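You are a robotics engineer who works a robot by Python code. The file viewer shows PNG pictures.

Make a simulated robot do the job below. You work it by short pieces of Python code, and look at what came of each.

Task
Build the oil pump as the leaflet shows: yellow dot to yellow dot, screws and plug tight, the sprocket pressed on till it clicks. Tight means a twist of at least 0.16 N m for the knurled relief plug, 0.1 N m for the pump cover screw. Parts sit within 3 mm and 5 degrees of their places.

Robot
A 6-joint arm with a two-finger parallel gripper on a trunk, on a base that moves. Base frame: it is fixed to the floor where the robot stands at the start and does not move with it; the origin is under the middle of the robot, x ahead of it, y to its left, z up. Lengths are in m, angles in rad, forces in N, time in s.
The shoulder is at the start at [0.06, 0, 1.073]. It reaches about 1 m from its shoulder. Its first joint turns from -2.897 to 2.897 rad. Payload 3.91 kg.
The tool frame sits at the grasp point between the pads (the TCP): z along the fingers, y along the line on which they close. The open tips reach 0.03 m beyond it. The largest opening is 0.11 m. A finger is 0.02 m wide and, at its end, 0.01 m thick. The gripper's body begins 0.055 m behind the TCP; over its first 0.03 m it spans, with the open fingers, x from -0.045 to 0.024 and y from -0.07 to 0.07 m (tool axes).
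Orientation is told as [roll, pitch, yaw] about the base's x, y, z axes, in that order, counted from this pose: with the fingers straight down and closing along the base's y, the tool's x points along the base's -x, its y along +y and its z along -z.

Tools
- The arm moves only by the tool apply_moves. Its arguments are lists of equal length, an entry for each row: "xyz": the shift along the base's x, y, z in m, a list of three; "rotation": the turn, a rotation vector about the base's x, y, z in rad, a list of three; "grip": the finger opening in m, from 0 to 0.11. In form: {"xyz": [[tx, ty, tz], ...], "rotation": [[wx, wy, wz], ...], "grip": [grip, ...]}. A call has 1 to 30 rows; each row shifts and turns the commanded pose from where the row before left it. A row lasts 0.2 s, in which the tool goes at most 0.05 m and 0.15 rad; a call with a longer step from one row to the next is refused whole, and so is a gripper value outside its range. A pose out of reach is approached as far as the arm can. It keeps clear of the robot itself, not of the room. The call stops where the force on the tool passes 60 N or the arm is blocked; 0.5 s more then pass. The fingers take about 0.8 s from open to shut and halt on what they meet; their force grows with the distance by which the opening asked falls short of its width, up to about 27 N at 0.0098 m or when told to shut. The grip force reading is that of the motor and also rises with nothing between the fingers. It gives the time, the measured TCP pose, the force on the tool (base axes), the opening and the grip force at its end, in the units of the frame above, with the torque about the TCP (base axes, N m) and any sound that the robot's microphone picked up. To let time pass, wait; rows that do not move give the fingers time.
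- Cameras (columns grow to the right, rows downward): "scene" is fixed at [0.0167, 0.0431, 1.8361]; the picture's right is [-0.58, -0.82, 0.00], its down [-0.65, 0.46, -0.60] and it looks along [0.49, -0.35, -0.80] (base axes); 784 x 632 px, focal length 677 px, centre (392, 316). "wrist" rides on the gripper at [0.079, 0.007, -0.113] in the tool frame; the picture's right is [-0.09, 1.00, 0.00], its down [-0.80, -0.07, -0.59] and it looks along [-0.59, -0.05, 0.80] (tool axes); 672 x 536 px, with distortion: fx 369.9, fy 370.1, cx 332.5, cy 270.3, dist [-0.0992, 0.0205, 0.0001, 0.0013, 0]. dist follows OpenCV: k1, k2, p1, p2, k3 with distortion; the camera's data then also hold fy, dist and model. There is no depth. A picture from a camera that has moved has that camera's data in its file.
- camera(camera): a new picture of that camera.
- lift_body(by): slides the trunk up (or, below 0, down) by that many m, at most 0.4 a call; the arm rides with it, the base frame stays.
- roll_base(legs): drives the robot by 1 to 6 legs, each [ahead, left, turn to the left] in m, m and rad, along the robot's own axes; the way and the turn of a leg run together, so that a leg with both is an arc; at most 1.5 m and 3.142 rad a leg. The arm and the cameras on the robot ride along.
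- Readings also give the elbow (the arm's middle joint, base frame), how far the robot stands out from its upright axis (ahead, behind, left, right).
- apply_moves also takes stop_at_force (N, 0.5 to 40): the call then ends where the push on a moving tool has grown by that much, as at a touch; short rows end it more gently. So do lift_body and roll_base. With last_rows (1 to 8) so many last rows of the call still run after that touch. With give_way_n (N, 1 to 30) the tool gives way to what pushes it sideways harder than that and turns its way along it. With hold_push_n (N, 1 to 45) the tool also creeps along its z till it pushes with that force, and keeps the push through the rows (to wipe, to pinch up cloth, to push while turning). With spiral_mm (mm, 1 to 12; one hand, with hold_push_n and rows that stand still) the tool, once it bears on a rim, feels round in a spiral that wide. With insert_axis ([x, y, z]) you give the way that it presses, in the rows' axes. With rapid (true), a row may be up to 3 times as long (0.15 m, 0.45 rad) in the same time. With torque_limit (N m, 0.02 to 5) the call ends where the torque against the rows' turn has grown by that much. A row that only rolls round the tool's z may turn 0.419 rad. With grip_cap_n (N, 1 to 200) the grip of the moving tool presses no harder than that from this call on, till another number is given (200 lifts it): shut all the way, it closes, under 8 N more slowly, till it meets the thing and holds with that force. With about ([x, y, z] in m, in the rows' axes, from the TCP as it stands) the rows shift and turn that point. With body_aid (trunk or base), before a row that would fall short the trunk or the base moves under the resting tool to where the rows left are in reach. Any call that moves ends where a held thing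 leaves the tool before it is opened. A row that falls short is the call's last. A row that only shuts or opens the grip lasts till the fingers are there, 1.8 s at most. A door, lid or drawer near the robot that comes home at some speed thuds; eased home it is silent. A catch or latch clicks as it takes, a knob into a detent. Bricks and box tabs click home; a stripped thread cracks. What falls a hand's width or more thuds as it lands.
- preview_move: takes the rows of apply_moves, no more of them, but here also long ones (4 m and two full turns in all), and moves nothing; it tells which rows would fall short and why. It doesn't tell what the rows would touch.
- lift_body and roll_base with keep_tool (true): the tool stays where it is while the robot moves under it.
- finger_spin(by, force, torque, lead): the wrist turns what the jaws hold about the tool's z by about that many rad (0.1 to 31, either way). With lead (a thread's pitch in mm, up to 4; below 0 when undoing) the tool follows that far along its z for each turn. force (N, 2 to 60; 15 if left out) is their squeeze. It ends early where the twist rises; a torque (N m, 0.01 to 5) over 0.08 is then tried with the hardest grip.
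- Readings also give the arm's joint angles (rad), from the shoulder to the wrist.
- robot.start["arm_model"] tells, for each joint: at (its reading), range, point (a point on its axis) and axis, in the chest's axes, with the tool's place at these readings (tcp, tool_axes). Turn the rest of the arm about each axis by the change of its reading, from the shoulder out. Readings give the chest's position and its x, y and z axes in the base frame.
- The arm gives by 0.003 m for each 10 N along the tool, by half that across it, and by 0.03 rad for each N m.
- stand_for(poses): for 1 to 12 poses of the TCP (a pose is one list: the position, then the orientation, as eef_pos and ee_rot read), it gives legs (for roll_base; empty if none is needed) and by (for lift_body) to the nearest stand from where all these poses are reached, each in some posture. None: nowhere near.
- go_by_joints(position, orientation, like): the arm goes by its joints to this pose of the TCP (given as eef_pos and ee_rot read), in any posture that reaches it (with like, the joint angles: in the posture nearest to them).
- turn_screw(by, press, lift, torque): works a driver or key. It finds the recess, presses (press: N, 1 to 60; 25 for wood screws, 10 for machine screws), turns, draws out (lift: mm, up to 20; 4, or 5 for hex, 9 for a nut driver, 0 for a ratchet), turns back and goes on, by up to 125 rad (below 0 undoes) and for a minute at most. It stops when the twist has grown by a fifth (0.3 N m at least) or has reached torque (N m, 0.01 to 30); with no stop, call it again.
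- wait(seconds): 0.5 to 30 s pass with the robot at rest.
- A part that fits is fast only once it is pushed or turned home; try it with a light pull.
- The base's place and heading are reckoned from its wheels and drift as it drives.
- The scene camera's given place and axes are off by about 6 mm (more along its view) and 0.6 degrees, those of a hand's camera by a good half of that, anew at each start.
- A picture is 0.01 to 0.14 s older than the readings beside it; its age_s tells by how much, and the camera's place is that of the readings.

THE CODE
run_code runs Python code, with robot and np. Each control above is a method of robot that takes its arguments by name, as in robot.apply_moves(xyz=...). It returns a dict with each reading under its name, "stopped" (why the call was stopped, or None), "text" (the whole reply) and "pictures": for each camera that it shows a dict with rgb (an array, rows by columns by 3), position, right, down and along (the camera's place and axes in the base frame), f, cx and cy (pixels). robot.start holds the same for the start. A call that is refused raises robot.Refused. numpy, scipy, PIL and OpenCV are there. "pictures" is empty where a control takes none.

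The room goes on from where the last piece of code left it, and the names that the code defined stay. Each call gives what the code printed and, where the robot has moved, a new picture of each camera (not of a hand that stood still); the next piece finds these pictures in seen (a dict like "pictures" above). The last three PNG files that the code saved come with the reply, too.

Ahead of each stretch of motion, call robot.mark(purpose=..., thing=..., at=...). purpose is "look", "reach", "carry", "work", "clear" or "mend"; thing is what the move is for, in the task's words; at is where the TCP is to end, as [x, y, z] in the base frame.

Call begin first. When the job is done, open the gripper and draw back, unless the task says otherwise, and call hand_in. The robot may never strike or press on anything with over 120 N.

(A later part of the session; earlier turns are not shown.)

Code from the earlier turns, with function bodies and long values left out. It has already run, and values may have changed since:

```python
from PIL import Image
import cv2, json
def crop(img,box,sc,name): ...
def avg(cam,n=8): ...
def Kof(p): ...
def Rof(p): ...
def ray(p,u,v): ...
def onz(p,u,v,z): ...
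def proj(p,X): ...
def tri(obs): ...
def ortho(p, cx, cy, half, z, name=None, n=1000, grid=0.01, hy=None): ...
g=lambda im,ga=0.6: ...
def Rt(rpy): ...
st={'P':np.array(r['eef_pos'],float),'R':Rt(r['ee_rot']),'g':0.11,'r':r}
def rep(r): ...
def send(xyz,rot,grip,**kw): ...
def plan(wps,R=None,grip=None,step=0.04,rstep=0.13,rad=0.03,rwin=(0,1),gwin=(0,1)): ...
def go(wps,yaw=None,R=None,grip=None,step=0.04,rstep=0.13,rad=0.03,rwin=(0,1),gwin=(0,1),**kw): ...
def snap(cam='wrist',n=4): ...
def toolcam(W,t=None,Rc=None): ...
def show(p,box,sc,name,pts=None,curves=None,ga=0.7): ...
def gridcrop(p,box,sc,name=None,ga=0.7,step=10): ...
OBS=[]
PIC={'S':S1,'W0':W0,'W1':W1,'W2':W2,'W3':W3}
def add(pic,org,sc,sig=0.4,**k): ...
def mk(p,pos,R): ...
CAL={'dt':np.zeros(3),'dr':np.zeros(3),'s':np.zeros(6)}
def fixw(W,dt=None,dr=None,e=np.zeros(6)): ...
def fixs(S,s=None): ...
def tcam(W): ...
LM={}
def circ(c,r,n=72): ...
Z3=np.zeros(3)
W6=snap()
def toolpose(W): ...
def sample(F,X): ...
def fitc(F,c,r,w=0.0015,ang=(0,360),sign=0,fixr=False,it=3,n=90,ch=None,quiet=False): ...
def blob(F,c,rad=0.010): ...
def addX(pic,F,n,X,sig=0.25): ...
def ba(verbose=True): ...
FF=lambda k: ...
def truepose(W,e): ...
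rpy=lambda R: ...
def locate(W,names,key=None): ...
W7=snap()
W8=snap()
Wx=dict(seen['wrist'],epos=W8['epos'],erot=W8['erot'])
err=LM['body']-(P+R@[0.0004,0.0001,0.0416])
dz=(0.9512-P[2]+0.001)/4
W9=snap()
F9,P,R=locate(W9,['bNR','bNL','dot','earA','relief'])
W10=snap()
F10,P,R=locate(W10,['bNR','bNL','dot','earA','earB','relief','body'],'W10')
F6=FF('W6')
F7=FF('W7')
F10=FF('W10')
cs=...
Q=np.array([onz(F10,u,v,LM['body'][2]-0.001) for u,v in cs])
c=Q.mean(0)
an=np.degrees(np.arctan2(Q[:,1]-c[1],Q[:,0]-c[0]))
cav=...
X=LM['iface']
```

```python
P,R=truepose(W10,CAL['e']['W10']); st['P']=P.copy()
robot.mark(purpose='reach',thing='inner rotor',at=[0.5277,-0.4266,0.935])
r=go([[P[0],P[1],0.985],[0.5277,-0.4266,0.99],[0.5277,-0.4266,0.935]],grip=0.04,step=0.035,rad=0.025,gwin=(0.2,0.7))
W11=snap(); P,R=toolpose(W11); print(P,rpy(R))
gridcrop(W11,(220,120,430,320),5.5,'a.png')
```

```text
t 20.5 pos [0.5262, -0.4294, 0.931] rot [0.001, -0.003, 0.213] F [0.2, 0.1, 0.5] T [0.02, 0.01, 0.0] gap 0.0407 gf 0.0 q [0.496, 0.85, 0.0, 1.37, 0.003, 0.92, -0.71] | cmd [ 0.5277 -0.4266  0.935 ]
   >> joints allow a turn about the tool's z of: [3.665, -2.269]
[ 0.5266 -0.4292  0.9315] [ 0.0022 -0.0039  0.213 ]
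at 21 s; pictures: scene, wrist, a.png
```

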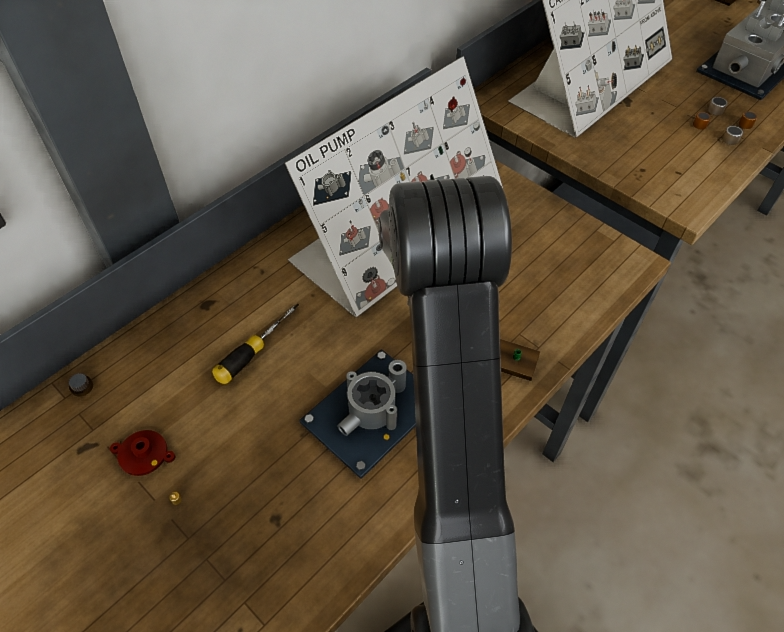

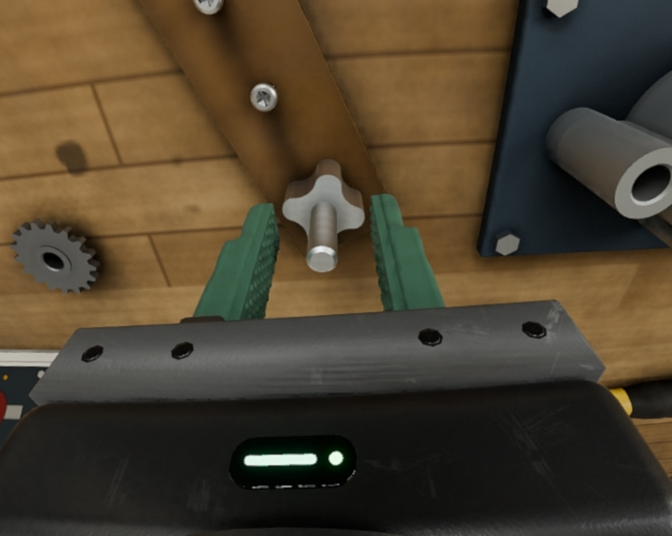

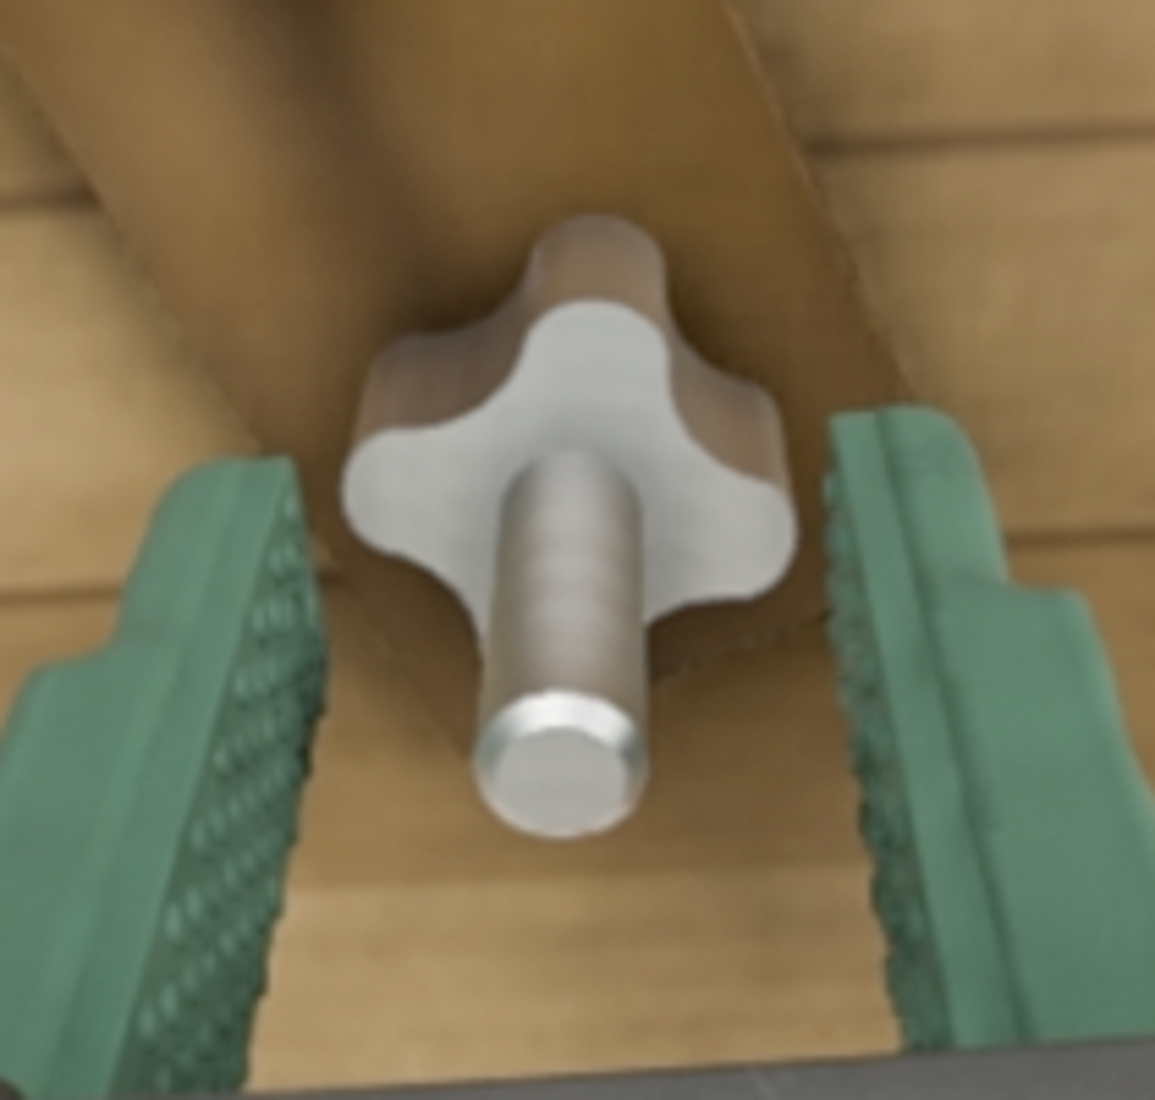

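```python
st['P']=st['P']+[0.0002,-0.0009,-0.003]
PIC['W11']=W11
add('W11',(220,120),5.5,0.3,itop=(560,778))
add('W11',(0,0),1,0.8,s1=(263.5,97.5),knot3=(71.5,156.5),sprk=(53,259.5),T1=(92.5,84),bFR=(508,243))
ba(False)
F11=FF('W11'); addX('W11',F11,'bFR',blob(F11,LM['bFR'],0.009))
addX('W11',F11,'relief',fitc(F11,LM['relief'],0.0141,sign=-1,fixr=True,ang=(140,400))[0],0.4)
ba(False); F11=FF('W11')
for k in ('itop','iface','body','s1','sprk'): print(k,LM[k])
P,R=truepose(W11,CAL['e']['W11']); print(P,R.T@(LM['itop']-P))
X=LM['iface']
Image.fromarray(np.hstack([ortho(F,X[0],X[1],0.025,X[2],n=700) for F in (FF('W7'),F11)])).save('a.png')
show(F11,(0,0,310,310),4,'b.png',pts=[LM[k] for k in ('s1','s2','sprk','knot3','T1')])
```

```text
cost 19.550737987002577 scene [ 0.0064 -0.0042 -0.0046 -0.0056  0.0072 -0.0066] 
dt [-0.002   0.0036  0.0009] [0.0005 0.0005 0.0008] dr [ 0.0015 -0.0022 -0.0036] [0.0023 0.003  0.0017] tip [-0.0001 -0.052 ]
{'S': {}, 'W0': {'cdot': [0.0, -0.6], 'plug': [-0.4, 1.0]}, 'W2': {}, 'W3': {}, 'W6': {'s1': [-0.0, 0.5], 'cdot': [0.1, 0.6], 'bc': [-0.0, -0.6]}, 'W7': {}, 'W10': {}, 'W11': {'sprk': [-0.3, 0.5], 'bFR': [0.1, 1.1]}, 'f': [[0.0, 0.4], [0.1, 0.1], [0.0, 0.1], [0.3, 0.7], [-0.1, -0.2], [0.0, -0.5], [-0.3, -0.4], [-0.1, -0.2]]}
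{'W0': [-1.3, -1.6, 0.0, 0.1, -0.8, -3.1], 'W1': [-0.0, -0.0, -0.0, 0.0, 0.0, 0.0], 'W2': [-0.2, -0.2, 0.4, -0.4, 0.9, -0.0], 'W3': [0.1, 0.0, 0.1, -0.1, -0.0, 0.2], 'W6': [-0.4, 0.0, 0.3, -0.6, 0.2, 0.8], 'W7': [0.0, -0.3, -0.6, -0.0, -0.3, 0.8], 'W10': [0.8, 0.4, -0.2, 0.5, 0.3, -0.3], 'W11': [-0.2, 0.5, 0.1, 0.2, -0.9, -0.2]}
  blob [ 0.5449 -0.324   0.8731] area r 0.0066
  circle [ 0.4834 -0.3123  0.924 ] r 0.0141 inl 76 / 90
cost 18.35433160624771 scene [ 0.0064 -0.0042 -0.0044 -0.0054  0.0072 -0.0067] 
dt [-0.0021  0.0036  0.0009] [0.0004 0.0004 0.0007] dr [ 0.0016 -0.002  -0.0037] [0.0023 0.0028 0.0017] tip [-0.0001 -0.0521]
{'S': {}, 'W0': {'cdot': [0.0, -0.5], 'plug': [-0.4, 1.0]}, 'W2': {}, 'W3': {}, 'W6': {'cdot': [0.1, 0.6], 'bc': [-0.0, -0.6]}, 'W7': {}, 'W10': {}, 'W11': {'sprk': [-0.4, 0.6]}, 'f': [[0.0, 0.4], [0.1, 0.1], [0.0, 0.1], [0.3, 0.7], [-0.1, -0.2], [0.0, -0.5], [-0.3, -0.3], [-0.1, -0.2]]}
{'W0': [-1.3, -1.6, 0.1, 0.2, -0.9, -3.3], 'W1': [-0.0, -0.0, 0.0, 0.0, -0.0, 0.0], 'W2': [-0.2, -0.3, 0.4, -0.2, 0.5, -0.2], 'W3': [0.1, 0.0, 0.1, -0.2, -0.0, 0.2], 'W6': [-0.4, -0.0, 0.3, -0.4, 0.2, 0.5], 'W7': [0.1, -0.3, -0.6, 0.1, -0.3, 0.6], 'W10': [0.9, 0.4, -0.2, 0.6, 0.3, -0.5], 'W11': [-0.3, 0.5, -0.0, -0.4, -0.4, 0.8]}
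itop [ 0.5294 -0.4283  0.9287]
iface [ 0.5276 -0.427   0.8929]
body [ 0.4717 -0.2535  0.9199]
s1 [ 0.4832 -0.4587  0.883 ]
sprk [ 0.5904 -0.5875  0.8705]
[ 0.5262 -0.4286  0.9315] [-0.0032 -0.0004  0.0028]
at 21 s; pictures: a.png, b.png
```

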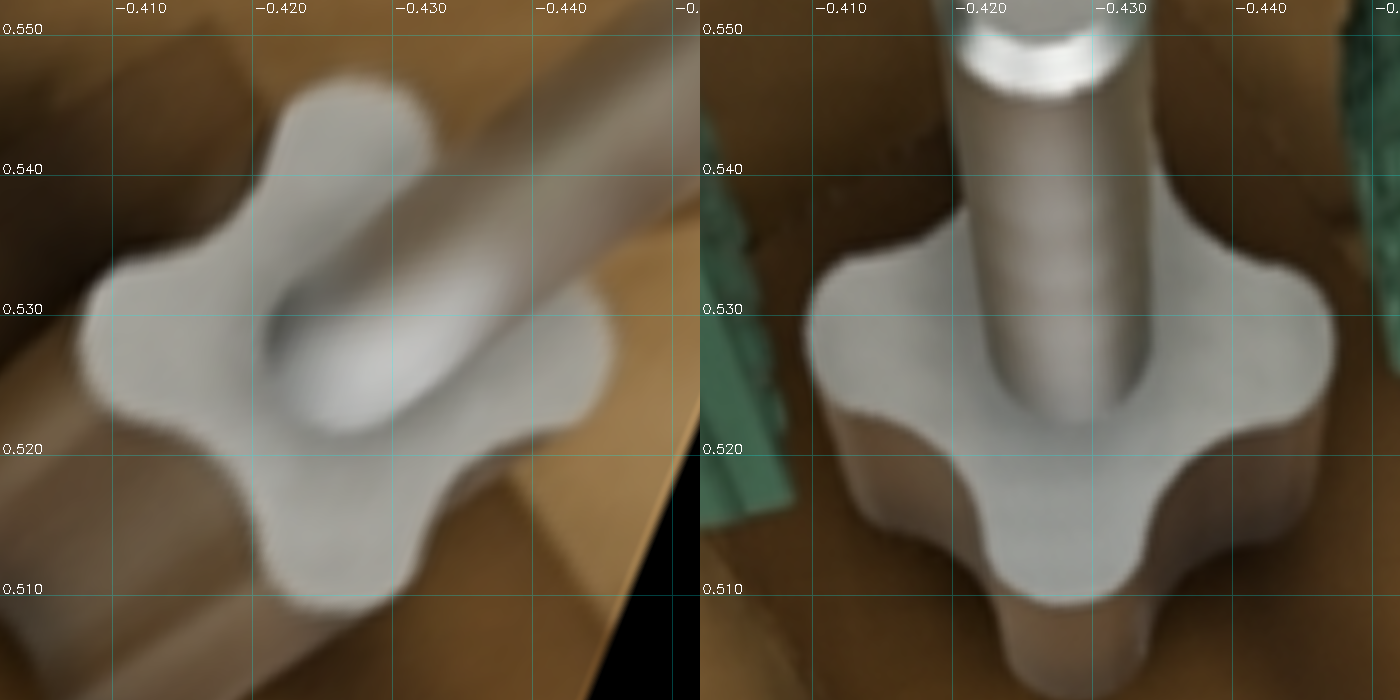

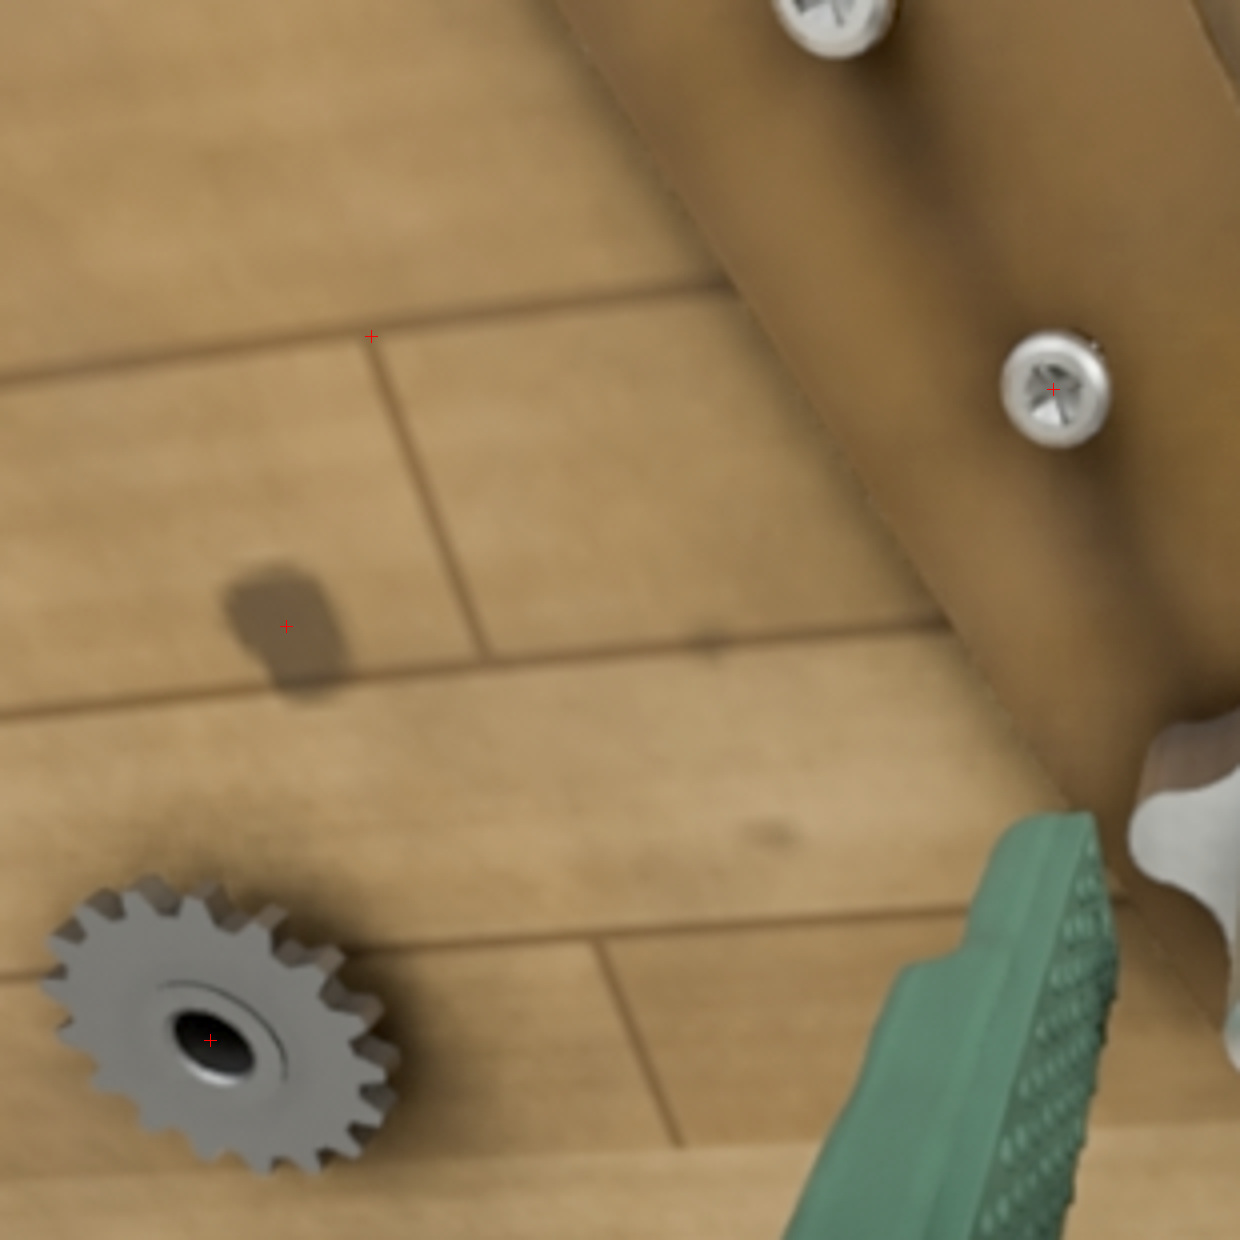

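```python
for k in ('W2','W10'):
    F=FF(k); addX(k,F,'shole',fitc(F,LM['shole'],0.006,sign=1)[0])
ba(False); print(LM['shole'],LM['body'],np.linalg.norm((LM['shole']-LM['body'])[:2]))
r=send([[0.003,0.0003,0],Z3],[Z3,Z3],[0.025,0.0])
W12=snap()
assert 0.007<r['finger_gap']<0.014
SH=LM['shole']; YI=0.213+np.radians(-78.6+45+1.2)
robot.mark(purpose='carry',thing='inner rotor',at=[SH[0],SH[1],0.96])
P=st['P']
r=go([[P[0],P[1],1.01],[SH[0],SH[1],1.015],[SH[0],SH[1],0.997]],yaw=YI-0.003,step=0.035,rad=0.04,rwin=(0.15,0.9))
W13=snap()
gridcrop(W12,(220,120,430,320),5.5,'a.png');gridcrop(W13,(170,30,480,320),4,'b.png')
```

```text
circle [ 0.4724 -0.2569  0.8998] r 0.0061 inl 90 / 90
  circle [ 0.4724 -0.2569  0.8998] r 0.0062 inl 88 / 90
cost 18.310539827310475 scene [ 0.0065 -0.0042 -0.0043 -0.0053  0.0073 -0.0067] 
dt [-0.0021  0.0036  0.0009] [0.0004 0.0004 0.0007] dr [ 0.0016 -0.002  -0.0037] [0.0023 0.0028 0.0017] tip [-0.0001 -0.0521]
{'S': {}, 'W0': {'cdot': [0.0, -0.5], 'plug': [-0.4, 1.0]}, 'W2': {}, 'W3': {}, 'W6': {'cdot': [0.1, 0.6], 'bc': [-0.0, -0.6]}, 'W7': {}, 'W10': {}, 'W11': {'sprk': [-0.4, 0.6]}, 'f': [[0.0, 0.4], [0.1, 0.1], [0.0, 0.1], [0.3, 0.7], [-0.1, -0.2], [0.0, -0.5], [-0.3, -0.3], [-0.1, -0.2]]}
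{'W0': [-1.3, -1.6, 0.0, 0.2, -0.9, -3.3], 'W1': [-0.0, -0.0, 0.0, 0.0, 0.0, -0.0], 'W2': [-0.2, -0.3, 0.4, -0.2, 0.5, -0.2], 'W3': [0.1, 0.0, 0.1, -0.2, -0.0, 0.2], 'W6': [-0.4, -0.0, 0.3, -0.4, 0.2, 0.5], 'W7': [0.1, -0.3, -0.6, 0.1, -0.3, 0.6], 'W10': [0.9, 0.4, -0.2, 0.6, 0.3, -0.5], 'W11': [-0.3, 0.5, 0.0, -0.4, -0.4, 0.8]}
[ 0.4724 -0.2569  0.8999] [ 0.4717 -0.2535  0.9199] 0.0034779183892651765
t 21.4 pos [0.5304, -0.4278, 0.9302] rot [0.001, -0.003, 0.213] F [1.0, 0.0, -0.2] T [-0.04, -0.02, 0.04] gap 0.0113 gf 26.8 q [0.49, 0.853, 0.0, 1.361, 0.005, 0.925, -0.707] | cmd [ 0.5309 -0.4272  0.932 ]
   >> joints allow a turn about the tool's z of: [3.665, -2.269]
t 23.6 pos [0.473, -0.2574, 0.9969] rot [0.004, -0.004, -0.356] F [-0.3, -0.2, -1.8] T [-0.02, 0.01, 0.01] gap 0.0113 gf 27.0 q [0.197, 0.522, 0.0, 1.738, 0.003, 0.878, 0.154] | cmd [ 0.4724 -0.2569  0.997 ]
   >> joints allow a turn about the tool's z of: [2.793, -3.142]
at 24 s; pictures: scene, wrist, a.png, b.png
```

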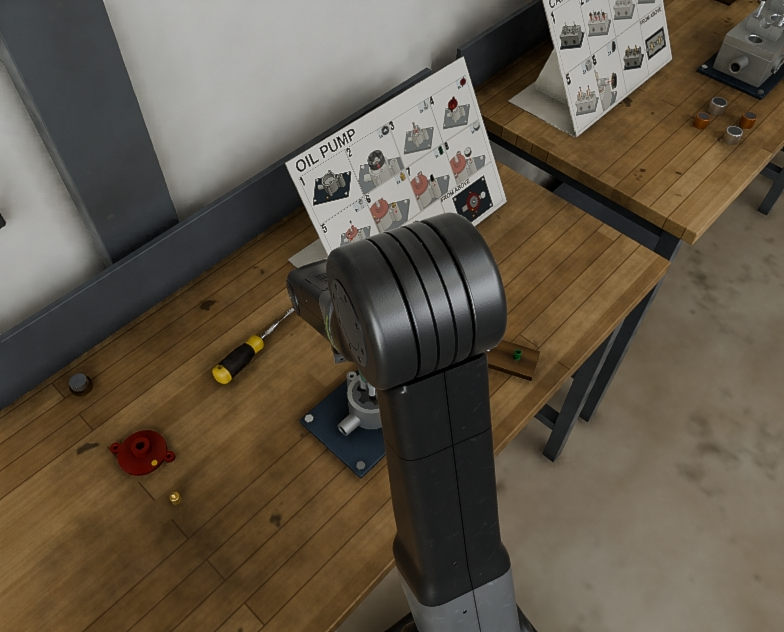

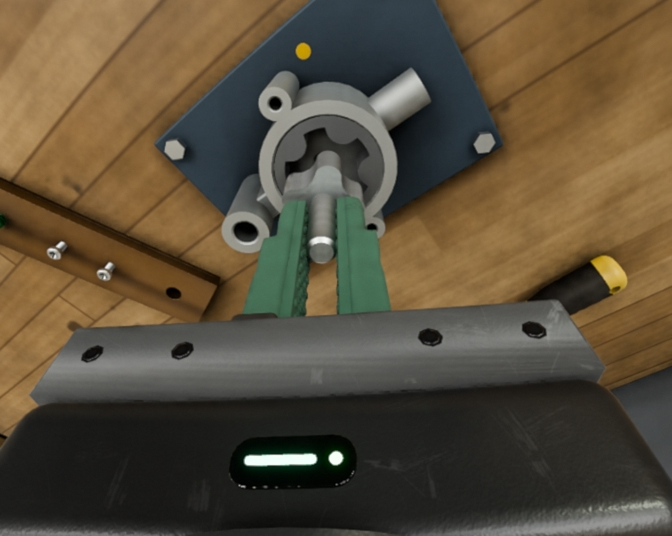

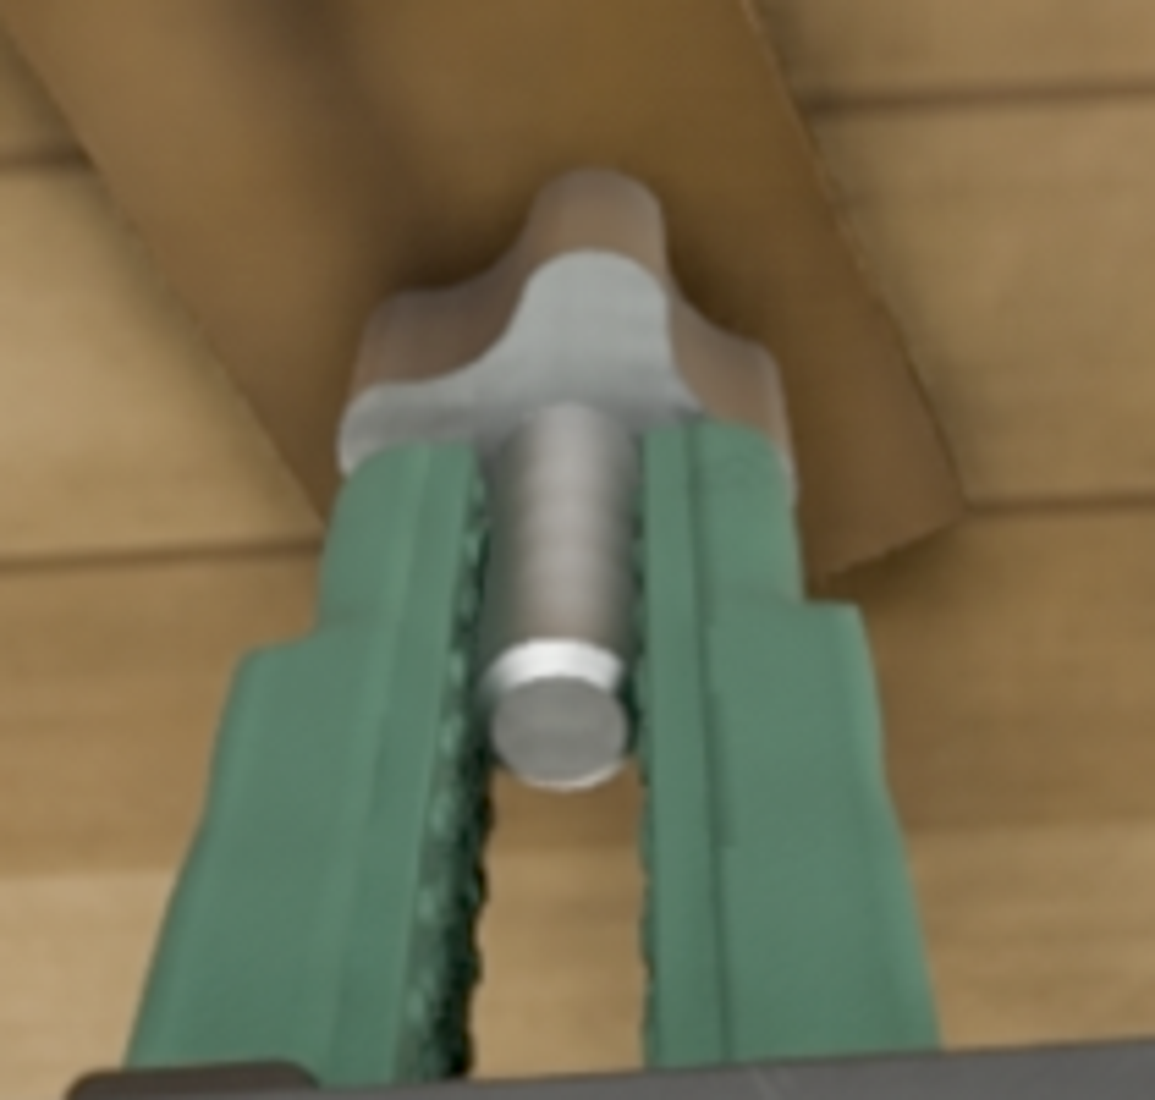

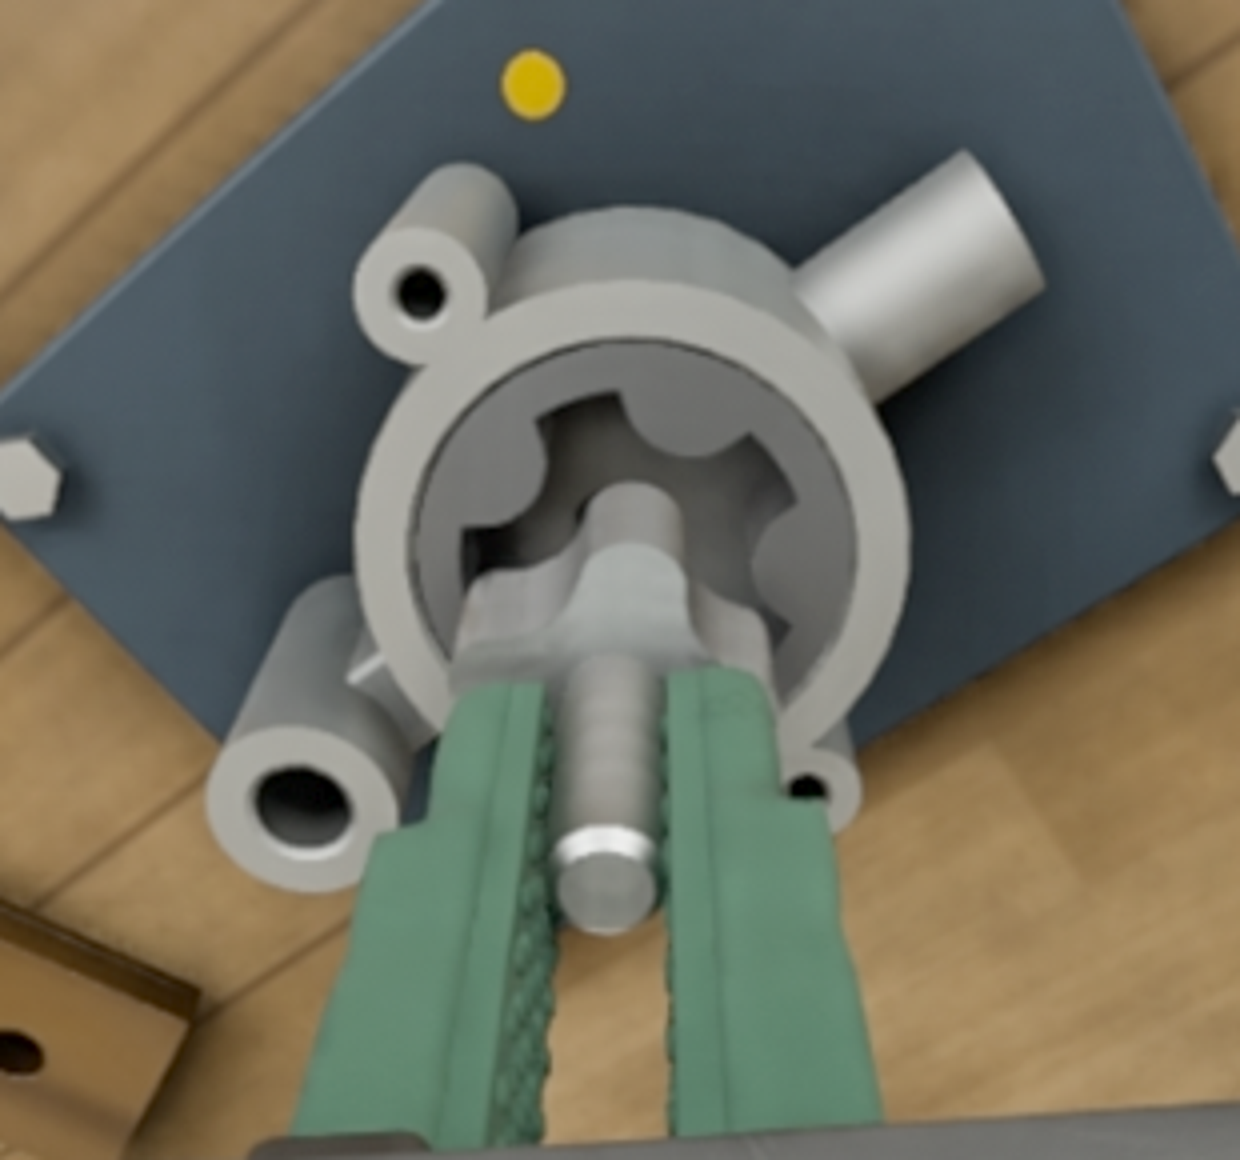

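```python
F13,P,R=locate(W13,['bNR','bFL','dot','earA','relief','body'],'W13')
gray=lambda W:cv2.cvtColor(W['rgb'],cv2.COLOR_RGB2GRAY)
def flow(Wa,Wb,uv,win=25,guess=None):
    p=(np.array(uv,np.float32)-0.5).reshape(-1,1,2)
    q0=p.copy() if guess is None else (np.array(guess,np.float32)-0.5).reshape(-1,1,2)
    q,s_,e_=cv2.calcOpticalFlowPyrLK(gray(Wa),gray(Wb),p,q0,winSize=(win,win),maxLevel=2,criteria=(3,50,0.001),flags=cv2.OPTFLOW_USE_INITIAL_FLOW)
    return q.reshape(-1,2)+0.5
ob=[o for o in OBS if o[0]=='W11' and o[1]!='itop']
q=flow(W11,W12,[o[2:4] for o in ob],35)
PIC['W12']=W12
for o,u in zip(ob,q): OBS.append(('W12',o[1],float(u[0]),float(u[1]),o[4])); print(o[1],u-o[2:4])
ba(False)
P12,R12=truepose(W12,CAL['e']['W12']); top=R12.T@(LM['itop']-P12); print(P12,rpy(R12),'top in tool',top)
for W in (W12,W13): fitc(tcam(W),top,0.0045,w=0.001)
fitc(FF('W11'),LM['itop'],0.0045,w=0.001)
print(flow(W12,W13,[(327.5,167),(321.5,250)],15)-[(327.5,167),(321.5,250)])
P,R=truepose(W13,CAL['e']['W13']); print(P,rpy(R)); print(LM['shole'],LM['body'],LM['itop'])
# outline of inner rotor from W11
X=LM['itop'].copy(); X[2]-=0.0374
Image.fromarray(np.hstack([ortho(F,X[0],X[1],0.025,X[2],n=700) for F in (FF('W7'),FF('W11'))])).save('a.png')
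```

```text
located [ 0.473  -0.2559  0.9975] [ 0.0046 -0.0032 -0.3529] cmd [ 0.4724 -0.2569  0.997 ] [ 0.      0.     -0.3555] 
  e [-0.1  0.8  0.2  0.2  0.6  1. ] res {'bNR': [-0.0, -0.0], 'bFL': [-0.0, -0.1], 'dot': [0.0, -0.0], 'earA': [-0.1, -0.0], 'relief': [0.1, 0.0], 'body': [-0.0, 0.1]}
s1 [ -1.8782 -10.2773]
knot3 [-3.5405 -7.3039]
sprk [-3.4199 -5.4257]
T1 [-3.5193 -8.64  ]
bFR [ 0.8015 -5.8955]
relief [  3.686  -10.0034]
cost 20.34607576698088 scene [ 0.0067 -0.0044 -0.0039 -0.0051  0.0076 -0.0068] 
dt [-0.0021  0.0036  0.0009] [0.0004 0.0004 0.0007] dr [ 0.0017 -0.0019 -0.0038] [0.002  0.0024 0.0016] tip [-0.0001 -0.052 ]
{'S': {}, 'W0': {'cdot': [0.0, -0.5], 'plug': [-0.4, 1.0]}, 'W2': {}, 'W3': {}, 'W6': {'cdot': [0.1, 0.6], 'bc': [-0.0, -0.6]}, 'W7': {}, 'W10': {}, 'W11': {}, 'W13': {}, 'W12': {}, 'f': [[0.0, 0.4], [0.1, 0.1], [0.0, 0.1], [0.2, 0.8], [-0.0, -0.2], [0.0, -0.5], [-0.3, -0.3], [-0.1, -0.2]]}
{'W0': [-1.3, -1.7, 0.0, 0.2, -0.9, -3.5], 'W1': [-0.0, 0.0, -0.0, -0.0, 0.0, 0.0], 'W2': [-0.1, -0.4, 0.3, -0.1, 0.6, -0.5], 'W3': [0.1, -0.0, 0.1, -0.2, -0.0, 0.2], 'W6': [-0.3, -0.2, 0.2, -0.4, 0.1, 0.3], 'W7': [0.1, -0.5, -0.7, 0.1, -0.4, 0.4], 'W10': [1.0, 0.2, -0.4, 0.6, 0.2, -0.7], 'W11': [-0.3, 0.3, -0.2, -0.3, -0.2, 0.5], 'W13': [-0.1, 0.6, 0.1, 0.2, 0.5, 0.7], 'W12': [-0.2, 0.2, 0.6, -0.3, -0.5, 0.7]}
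[ 0.5301 -0.4278  0.9314] [ 0.0022 -0.0028  0.2144] top in tool [ 0.0008 -0.0005  0.0028]
  circle [0.0005 0.     0.0028] r 0.0047 inl 68 / 90
  circle [ 0.0005 -0.0001  0.0028] r 0.0046 inl 74 / 90
  circle [ 0.5299 -0.4284  0.9285] r 0.0047 inl 59 / 90
[[  2.1071 -12.964 ]
 [ -0.9649   0.4059]]
[ 0.4731 -0.2561  0.9974] [ 0.0046 -0.0033 -0.3531]
[ 0.4725 -0.257   0.8996] [ 0.4718 -0.2536  0.9197] [ 0.5294 -0.4285  0.9285]
at 24 s; pictures: a.png
```

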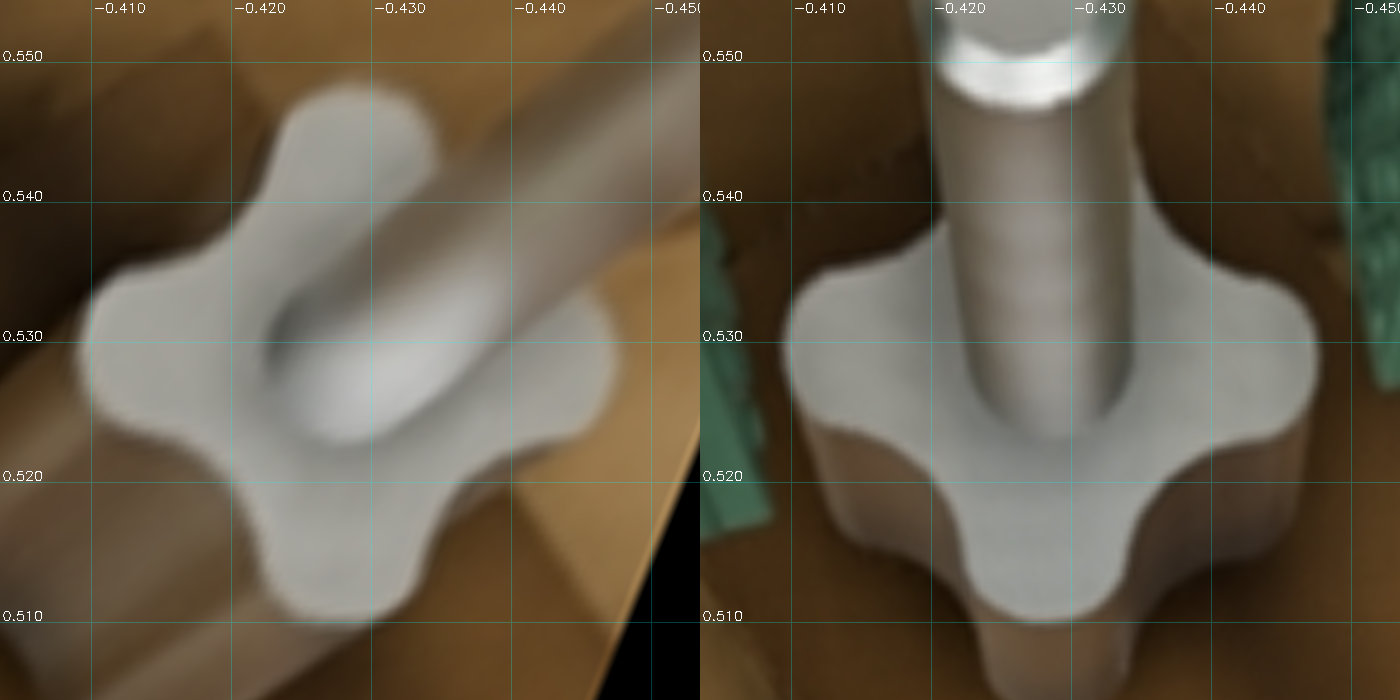

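```python
im=ortho(FF('W11'),X[0],X[1],0.025,X[2],n=700,grid=0).astype(float)
th=np.radians(np.arange(180-45-1.4,180+45-1.4,3)); rr_=np.linspace(0.009,0.021,121)
I=sample(FF('W11'),np.array([X[0]-0.0003,X[1],X[2]])+np.c_[np.cos(th),np.sin(th),0*th][:,None,:]*rr_[None,:,None])[...,2]
prof=rr_[(-np.gradient(I,axis=1)).argmax(1)]
def lobes(c,a):
    t=np.concatenate([th+np.radians(1.4)+k*np.pi/2 for k in range(4)])+a
    return np.array(c)+np.c_[np.cos(t),np.sin(t),0*t]*np.tile(prof,4)[:,None]
HI=np.array([0.0008,0,0.0595]); SH=LM['shole']
err=SH-(P+R@HI); print(err)
r=go([st['P']+[err[0],err[1],0.981-P[2]]],step=0.008)
W14=snap(); F14,P,R=locate(W14,['bNR','bFL','dot','earA','relief','body'])
err=SH-(P+R@HI); print('err',err)
a=np.radians(-1.4)+rpy(R)[2]-0.2144; print(np.degrees(a))
show(F14,(230,90,430,280),6,'a.png',curves=[lobes(P+R@[0.0008,0,0.0402],a)])
show(FF('W10'),(240,130,410,290),7,'b.png',curves=[lobes([SH[0],SH[1],0.9187],a)])
```

```text
[-0.0001 -0.0014 -0.0383]
t 24.7 pos [0.4735, -0.2569, 0.9799] rot [0.004, -0.001, -0.354] F [-0.1, -0.1, -1.7] T [0.01, 0.02, -0.01] gap 0.0113 gf 26.9 q [0.199, 0.557, 0.0, 1.749, 0.003, 0.833, 0.15] | cmd [ 0.4723 -0.2583  0.9806]
   >> joints allow a turn about the tool's z of: [2.793, -3.142]
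located [ 0.4734 -0.257   0.9805] [ 0.0042 -0.0016 -0.3523] cmd [ 0.4723 -0.2583  0.9806] [ 0.      0.     -0.3555] 
  e [-0.1  0.1 -0.1  0.1  0.   0.5] res {'bNR': [0.0, 0.0], 'bFL': [-0.0, -0.1], 'dot': [0.1, 0.0], 'earA': [-0.0, -0.0], 'relief': [0.0, 0.0], 'body': [-0.0, 0.0]}
err [-0.0004 -0.0005 -0.0214]
-33.86892001858151
at 25 s; pictures: scene, wrist, a.png, b.png
```

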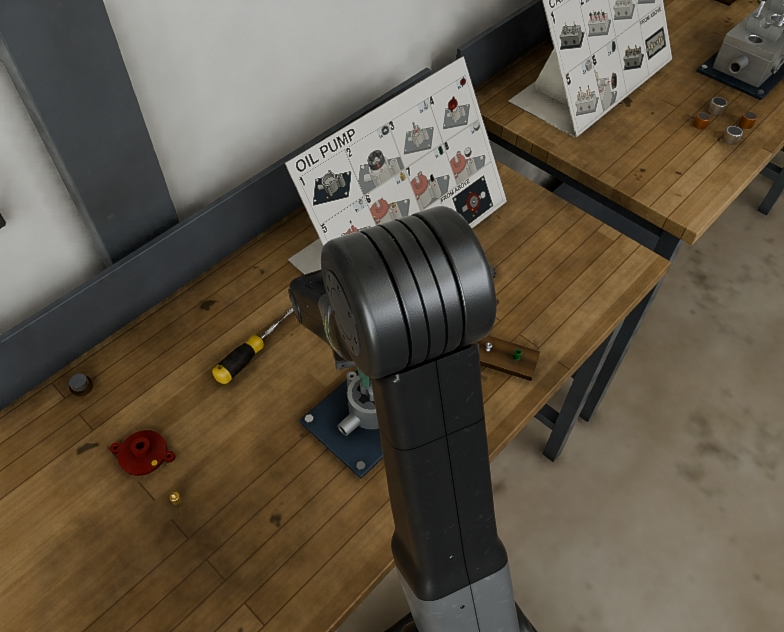

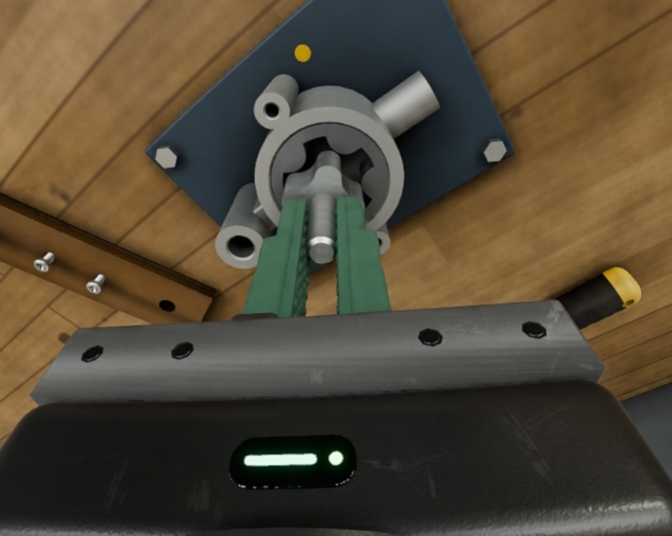

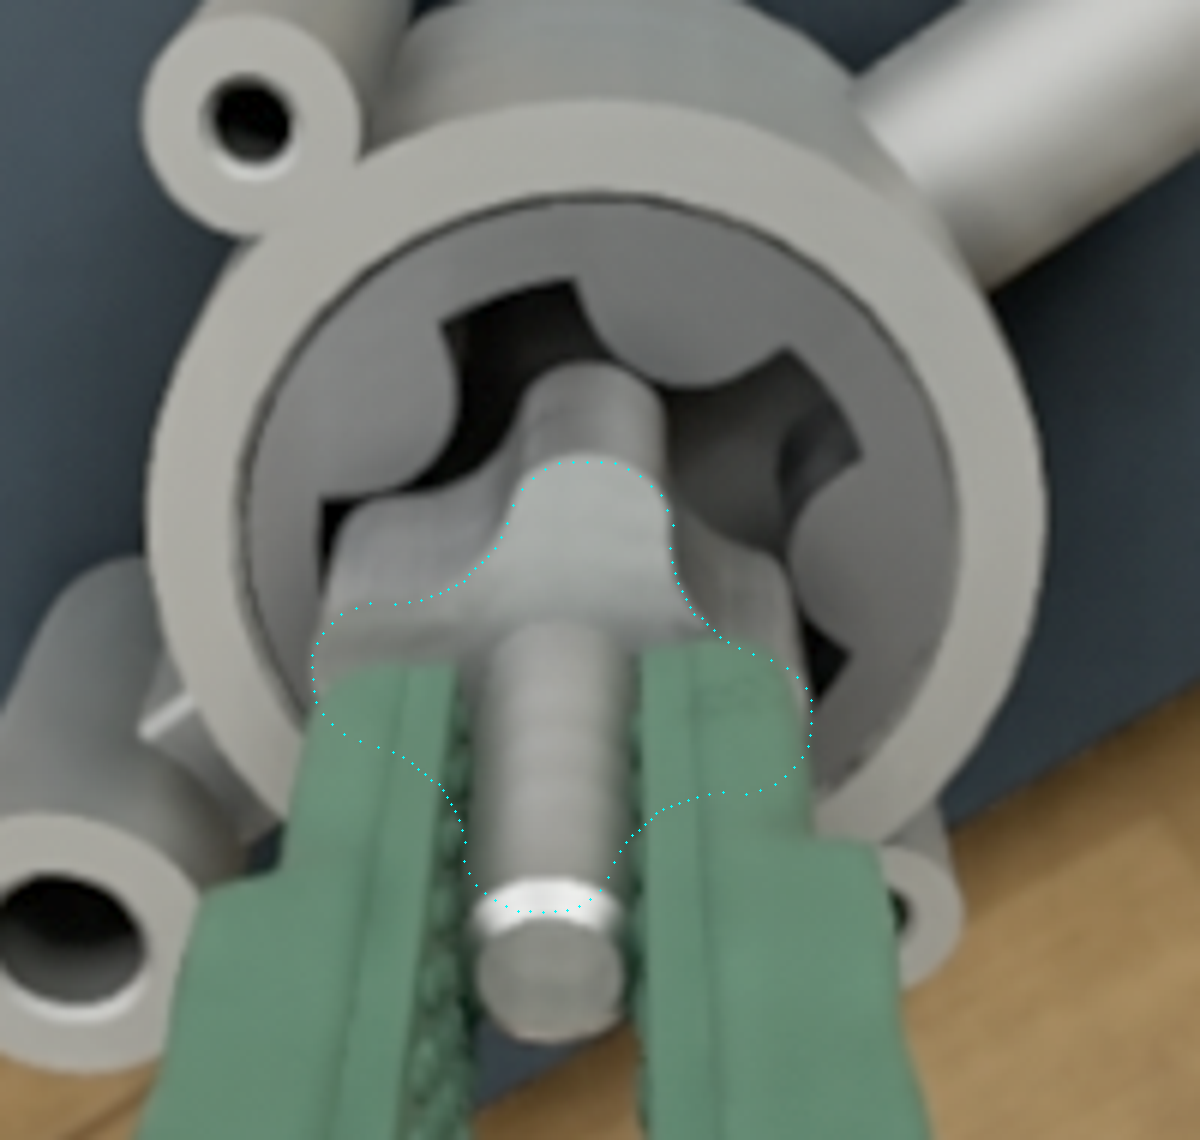

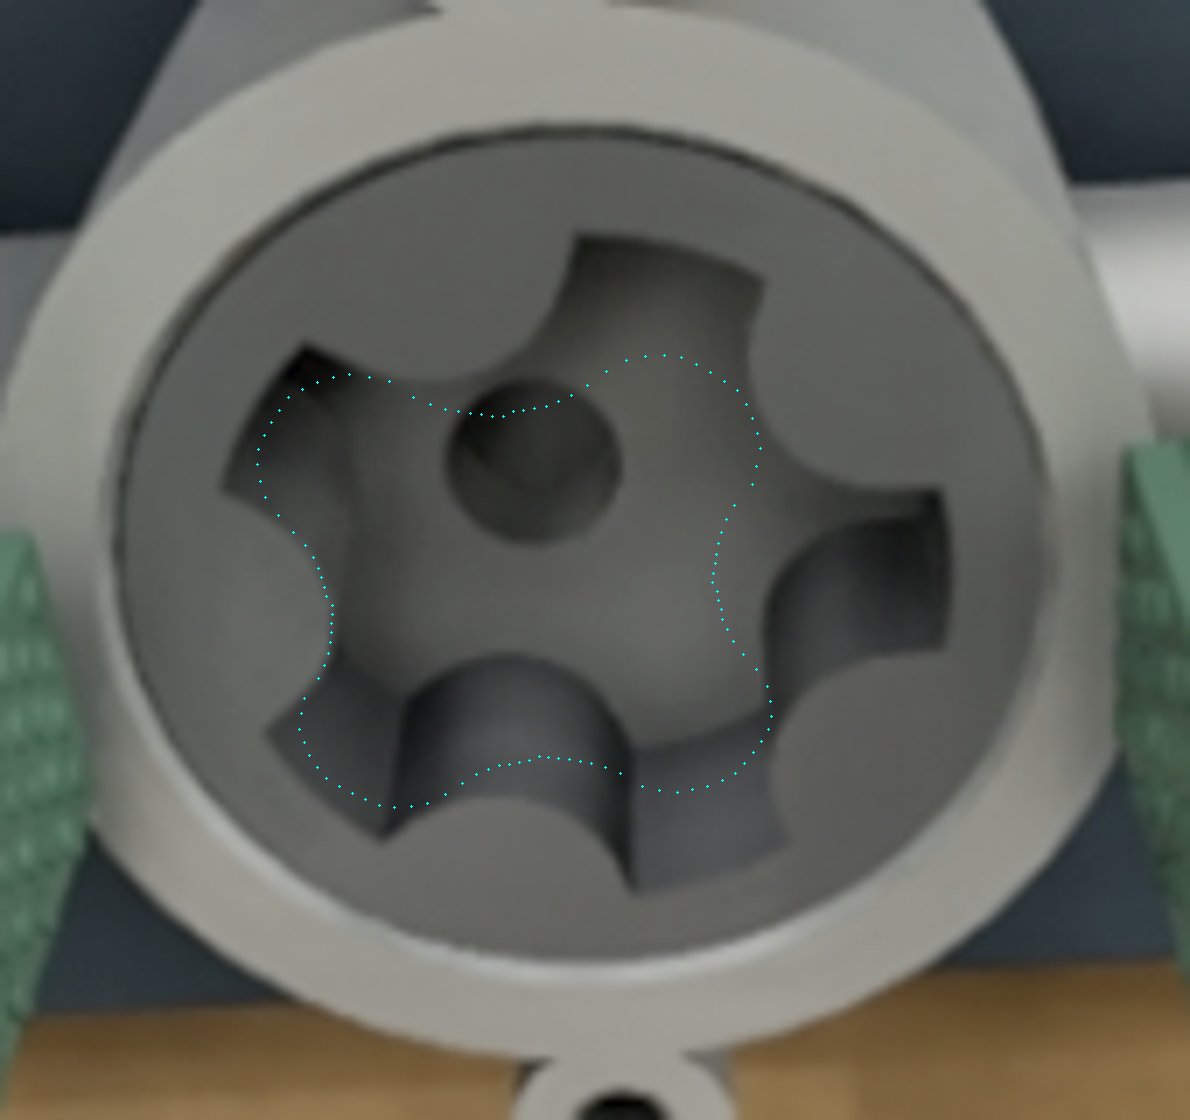

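```python
r=send([[0,-0.0001,-0.002]]*2+[[0,0,-0.004]]*4+[[0,0,-0.003]],[Z3]*7,[0]*7,stop_at_force=7)
W15=snap(); F15,P,R=locate(W15,['bNR','bFL','dot','earA','relief','body'])
err=SH-(P+R@HI); print('err',err)
show(F15,(230,90,430,280),6,'a.png',curves=[lobes(P+R@[0.0008,0,0.0402],a)])
```

```text
t 26.9 pos [0.4725, -0.2583, 0.9585] rot [0.004, -0.001, -0.354] F [-0.8, -0.2, -1.6] T [-0.04, 0.05, 0.02] gap 0.0113 gf 27.1 q [0.199, 0.597, 0.0, 1.763, 0.003, 0.778, 0.15] | cmd [ 0.4723 -0.2585  0.9576]
   >> joints allow a turn about the tool's z of: [2.793, -3.142]
   >> stopped in row 7: the force on the tool changed by as much as was asked; the commanded pose now lies on the row's line, as far along as the tool got
located [ 0.4737 -0.2576  0.9603] [ 0.0041 -0.0017 -0.3524] cmd [ 0.4723 -0.2585  0.9576] [ 0.      0.     -0.3555] 
  e [ 0.5  0.5  0.2  0.3 -0.6  0.6] res {'bNR': [0.0, 0.0], 'bFL': [0.0, -0.1], 'dot': [0.1, 0.1], 'earA': [-0.0, -0.0], 'relief': [-0.0, -0.0], 'body': [-0.0, 0.0]}
err [-0.0006  0.0001 -0.0011]
at 27 s; pictures: scene, wrist, a.png
```

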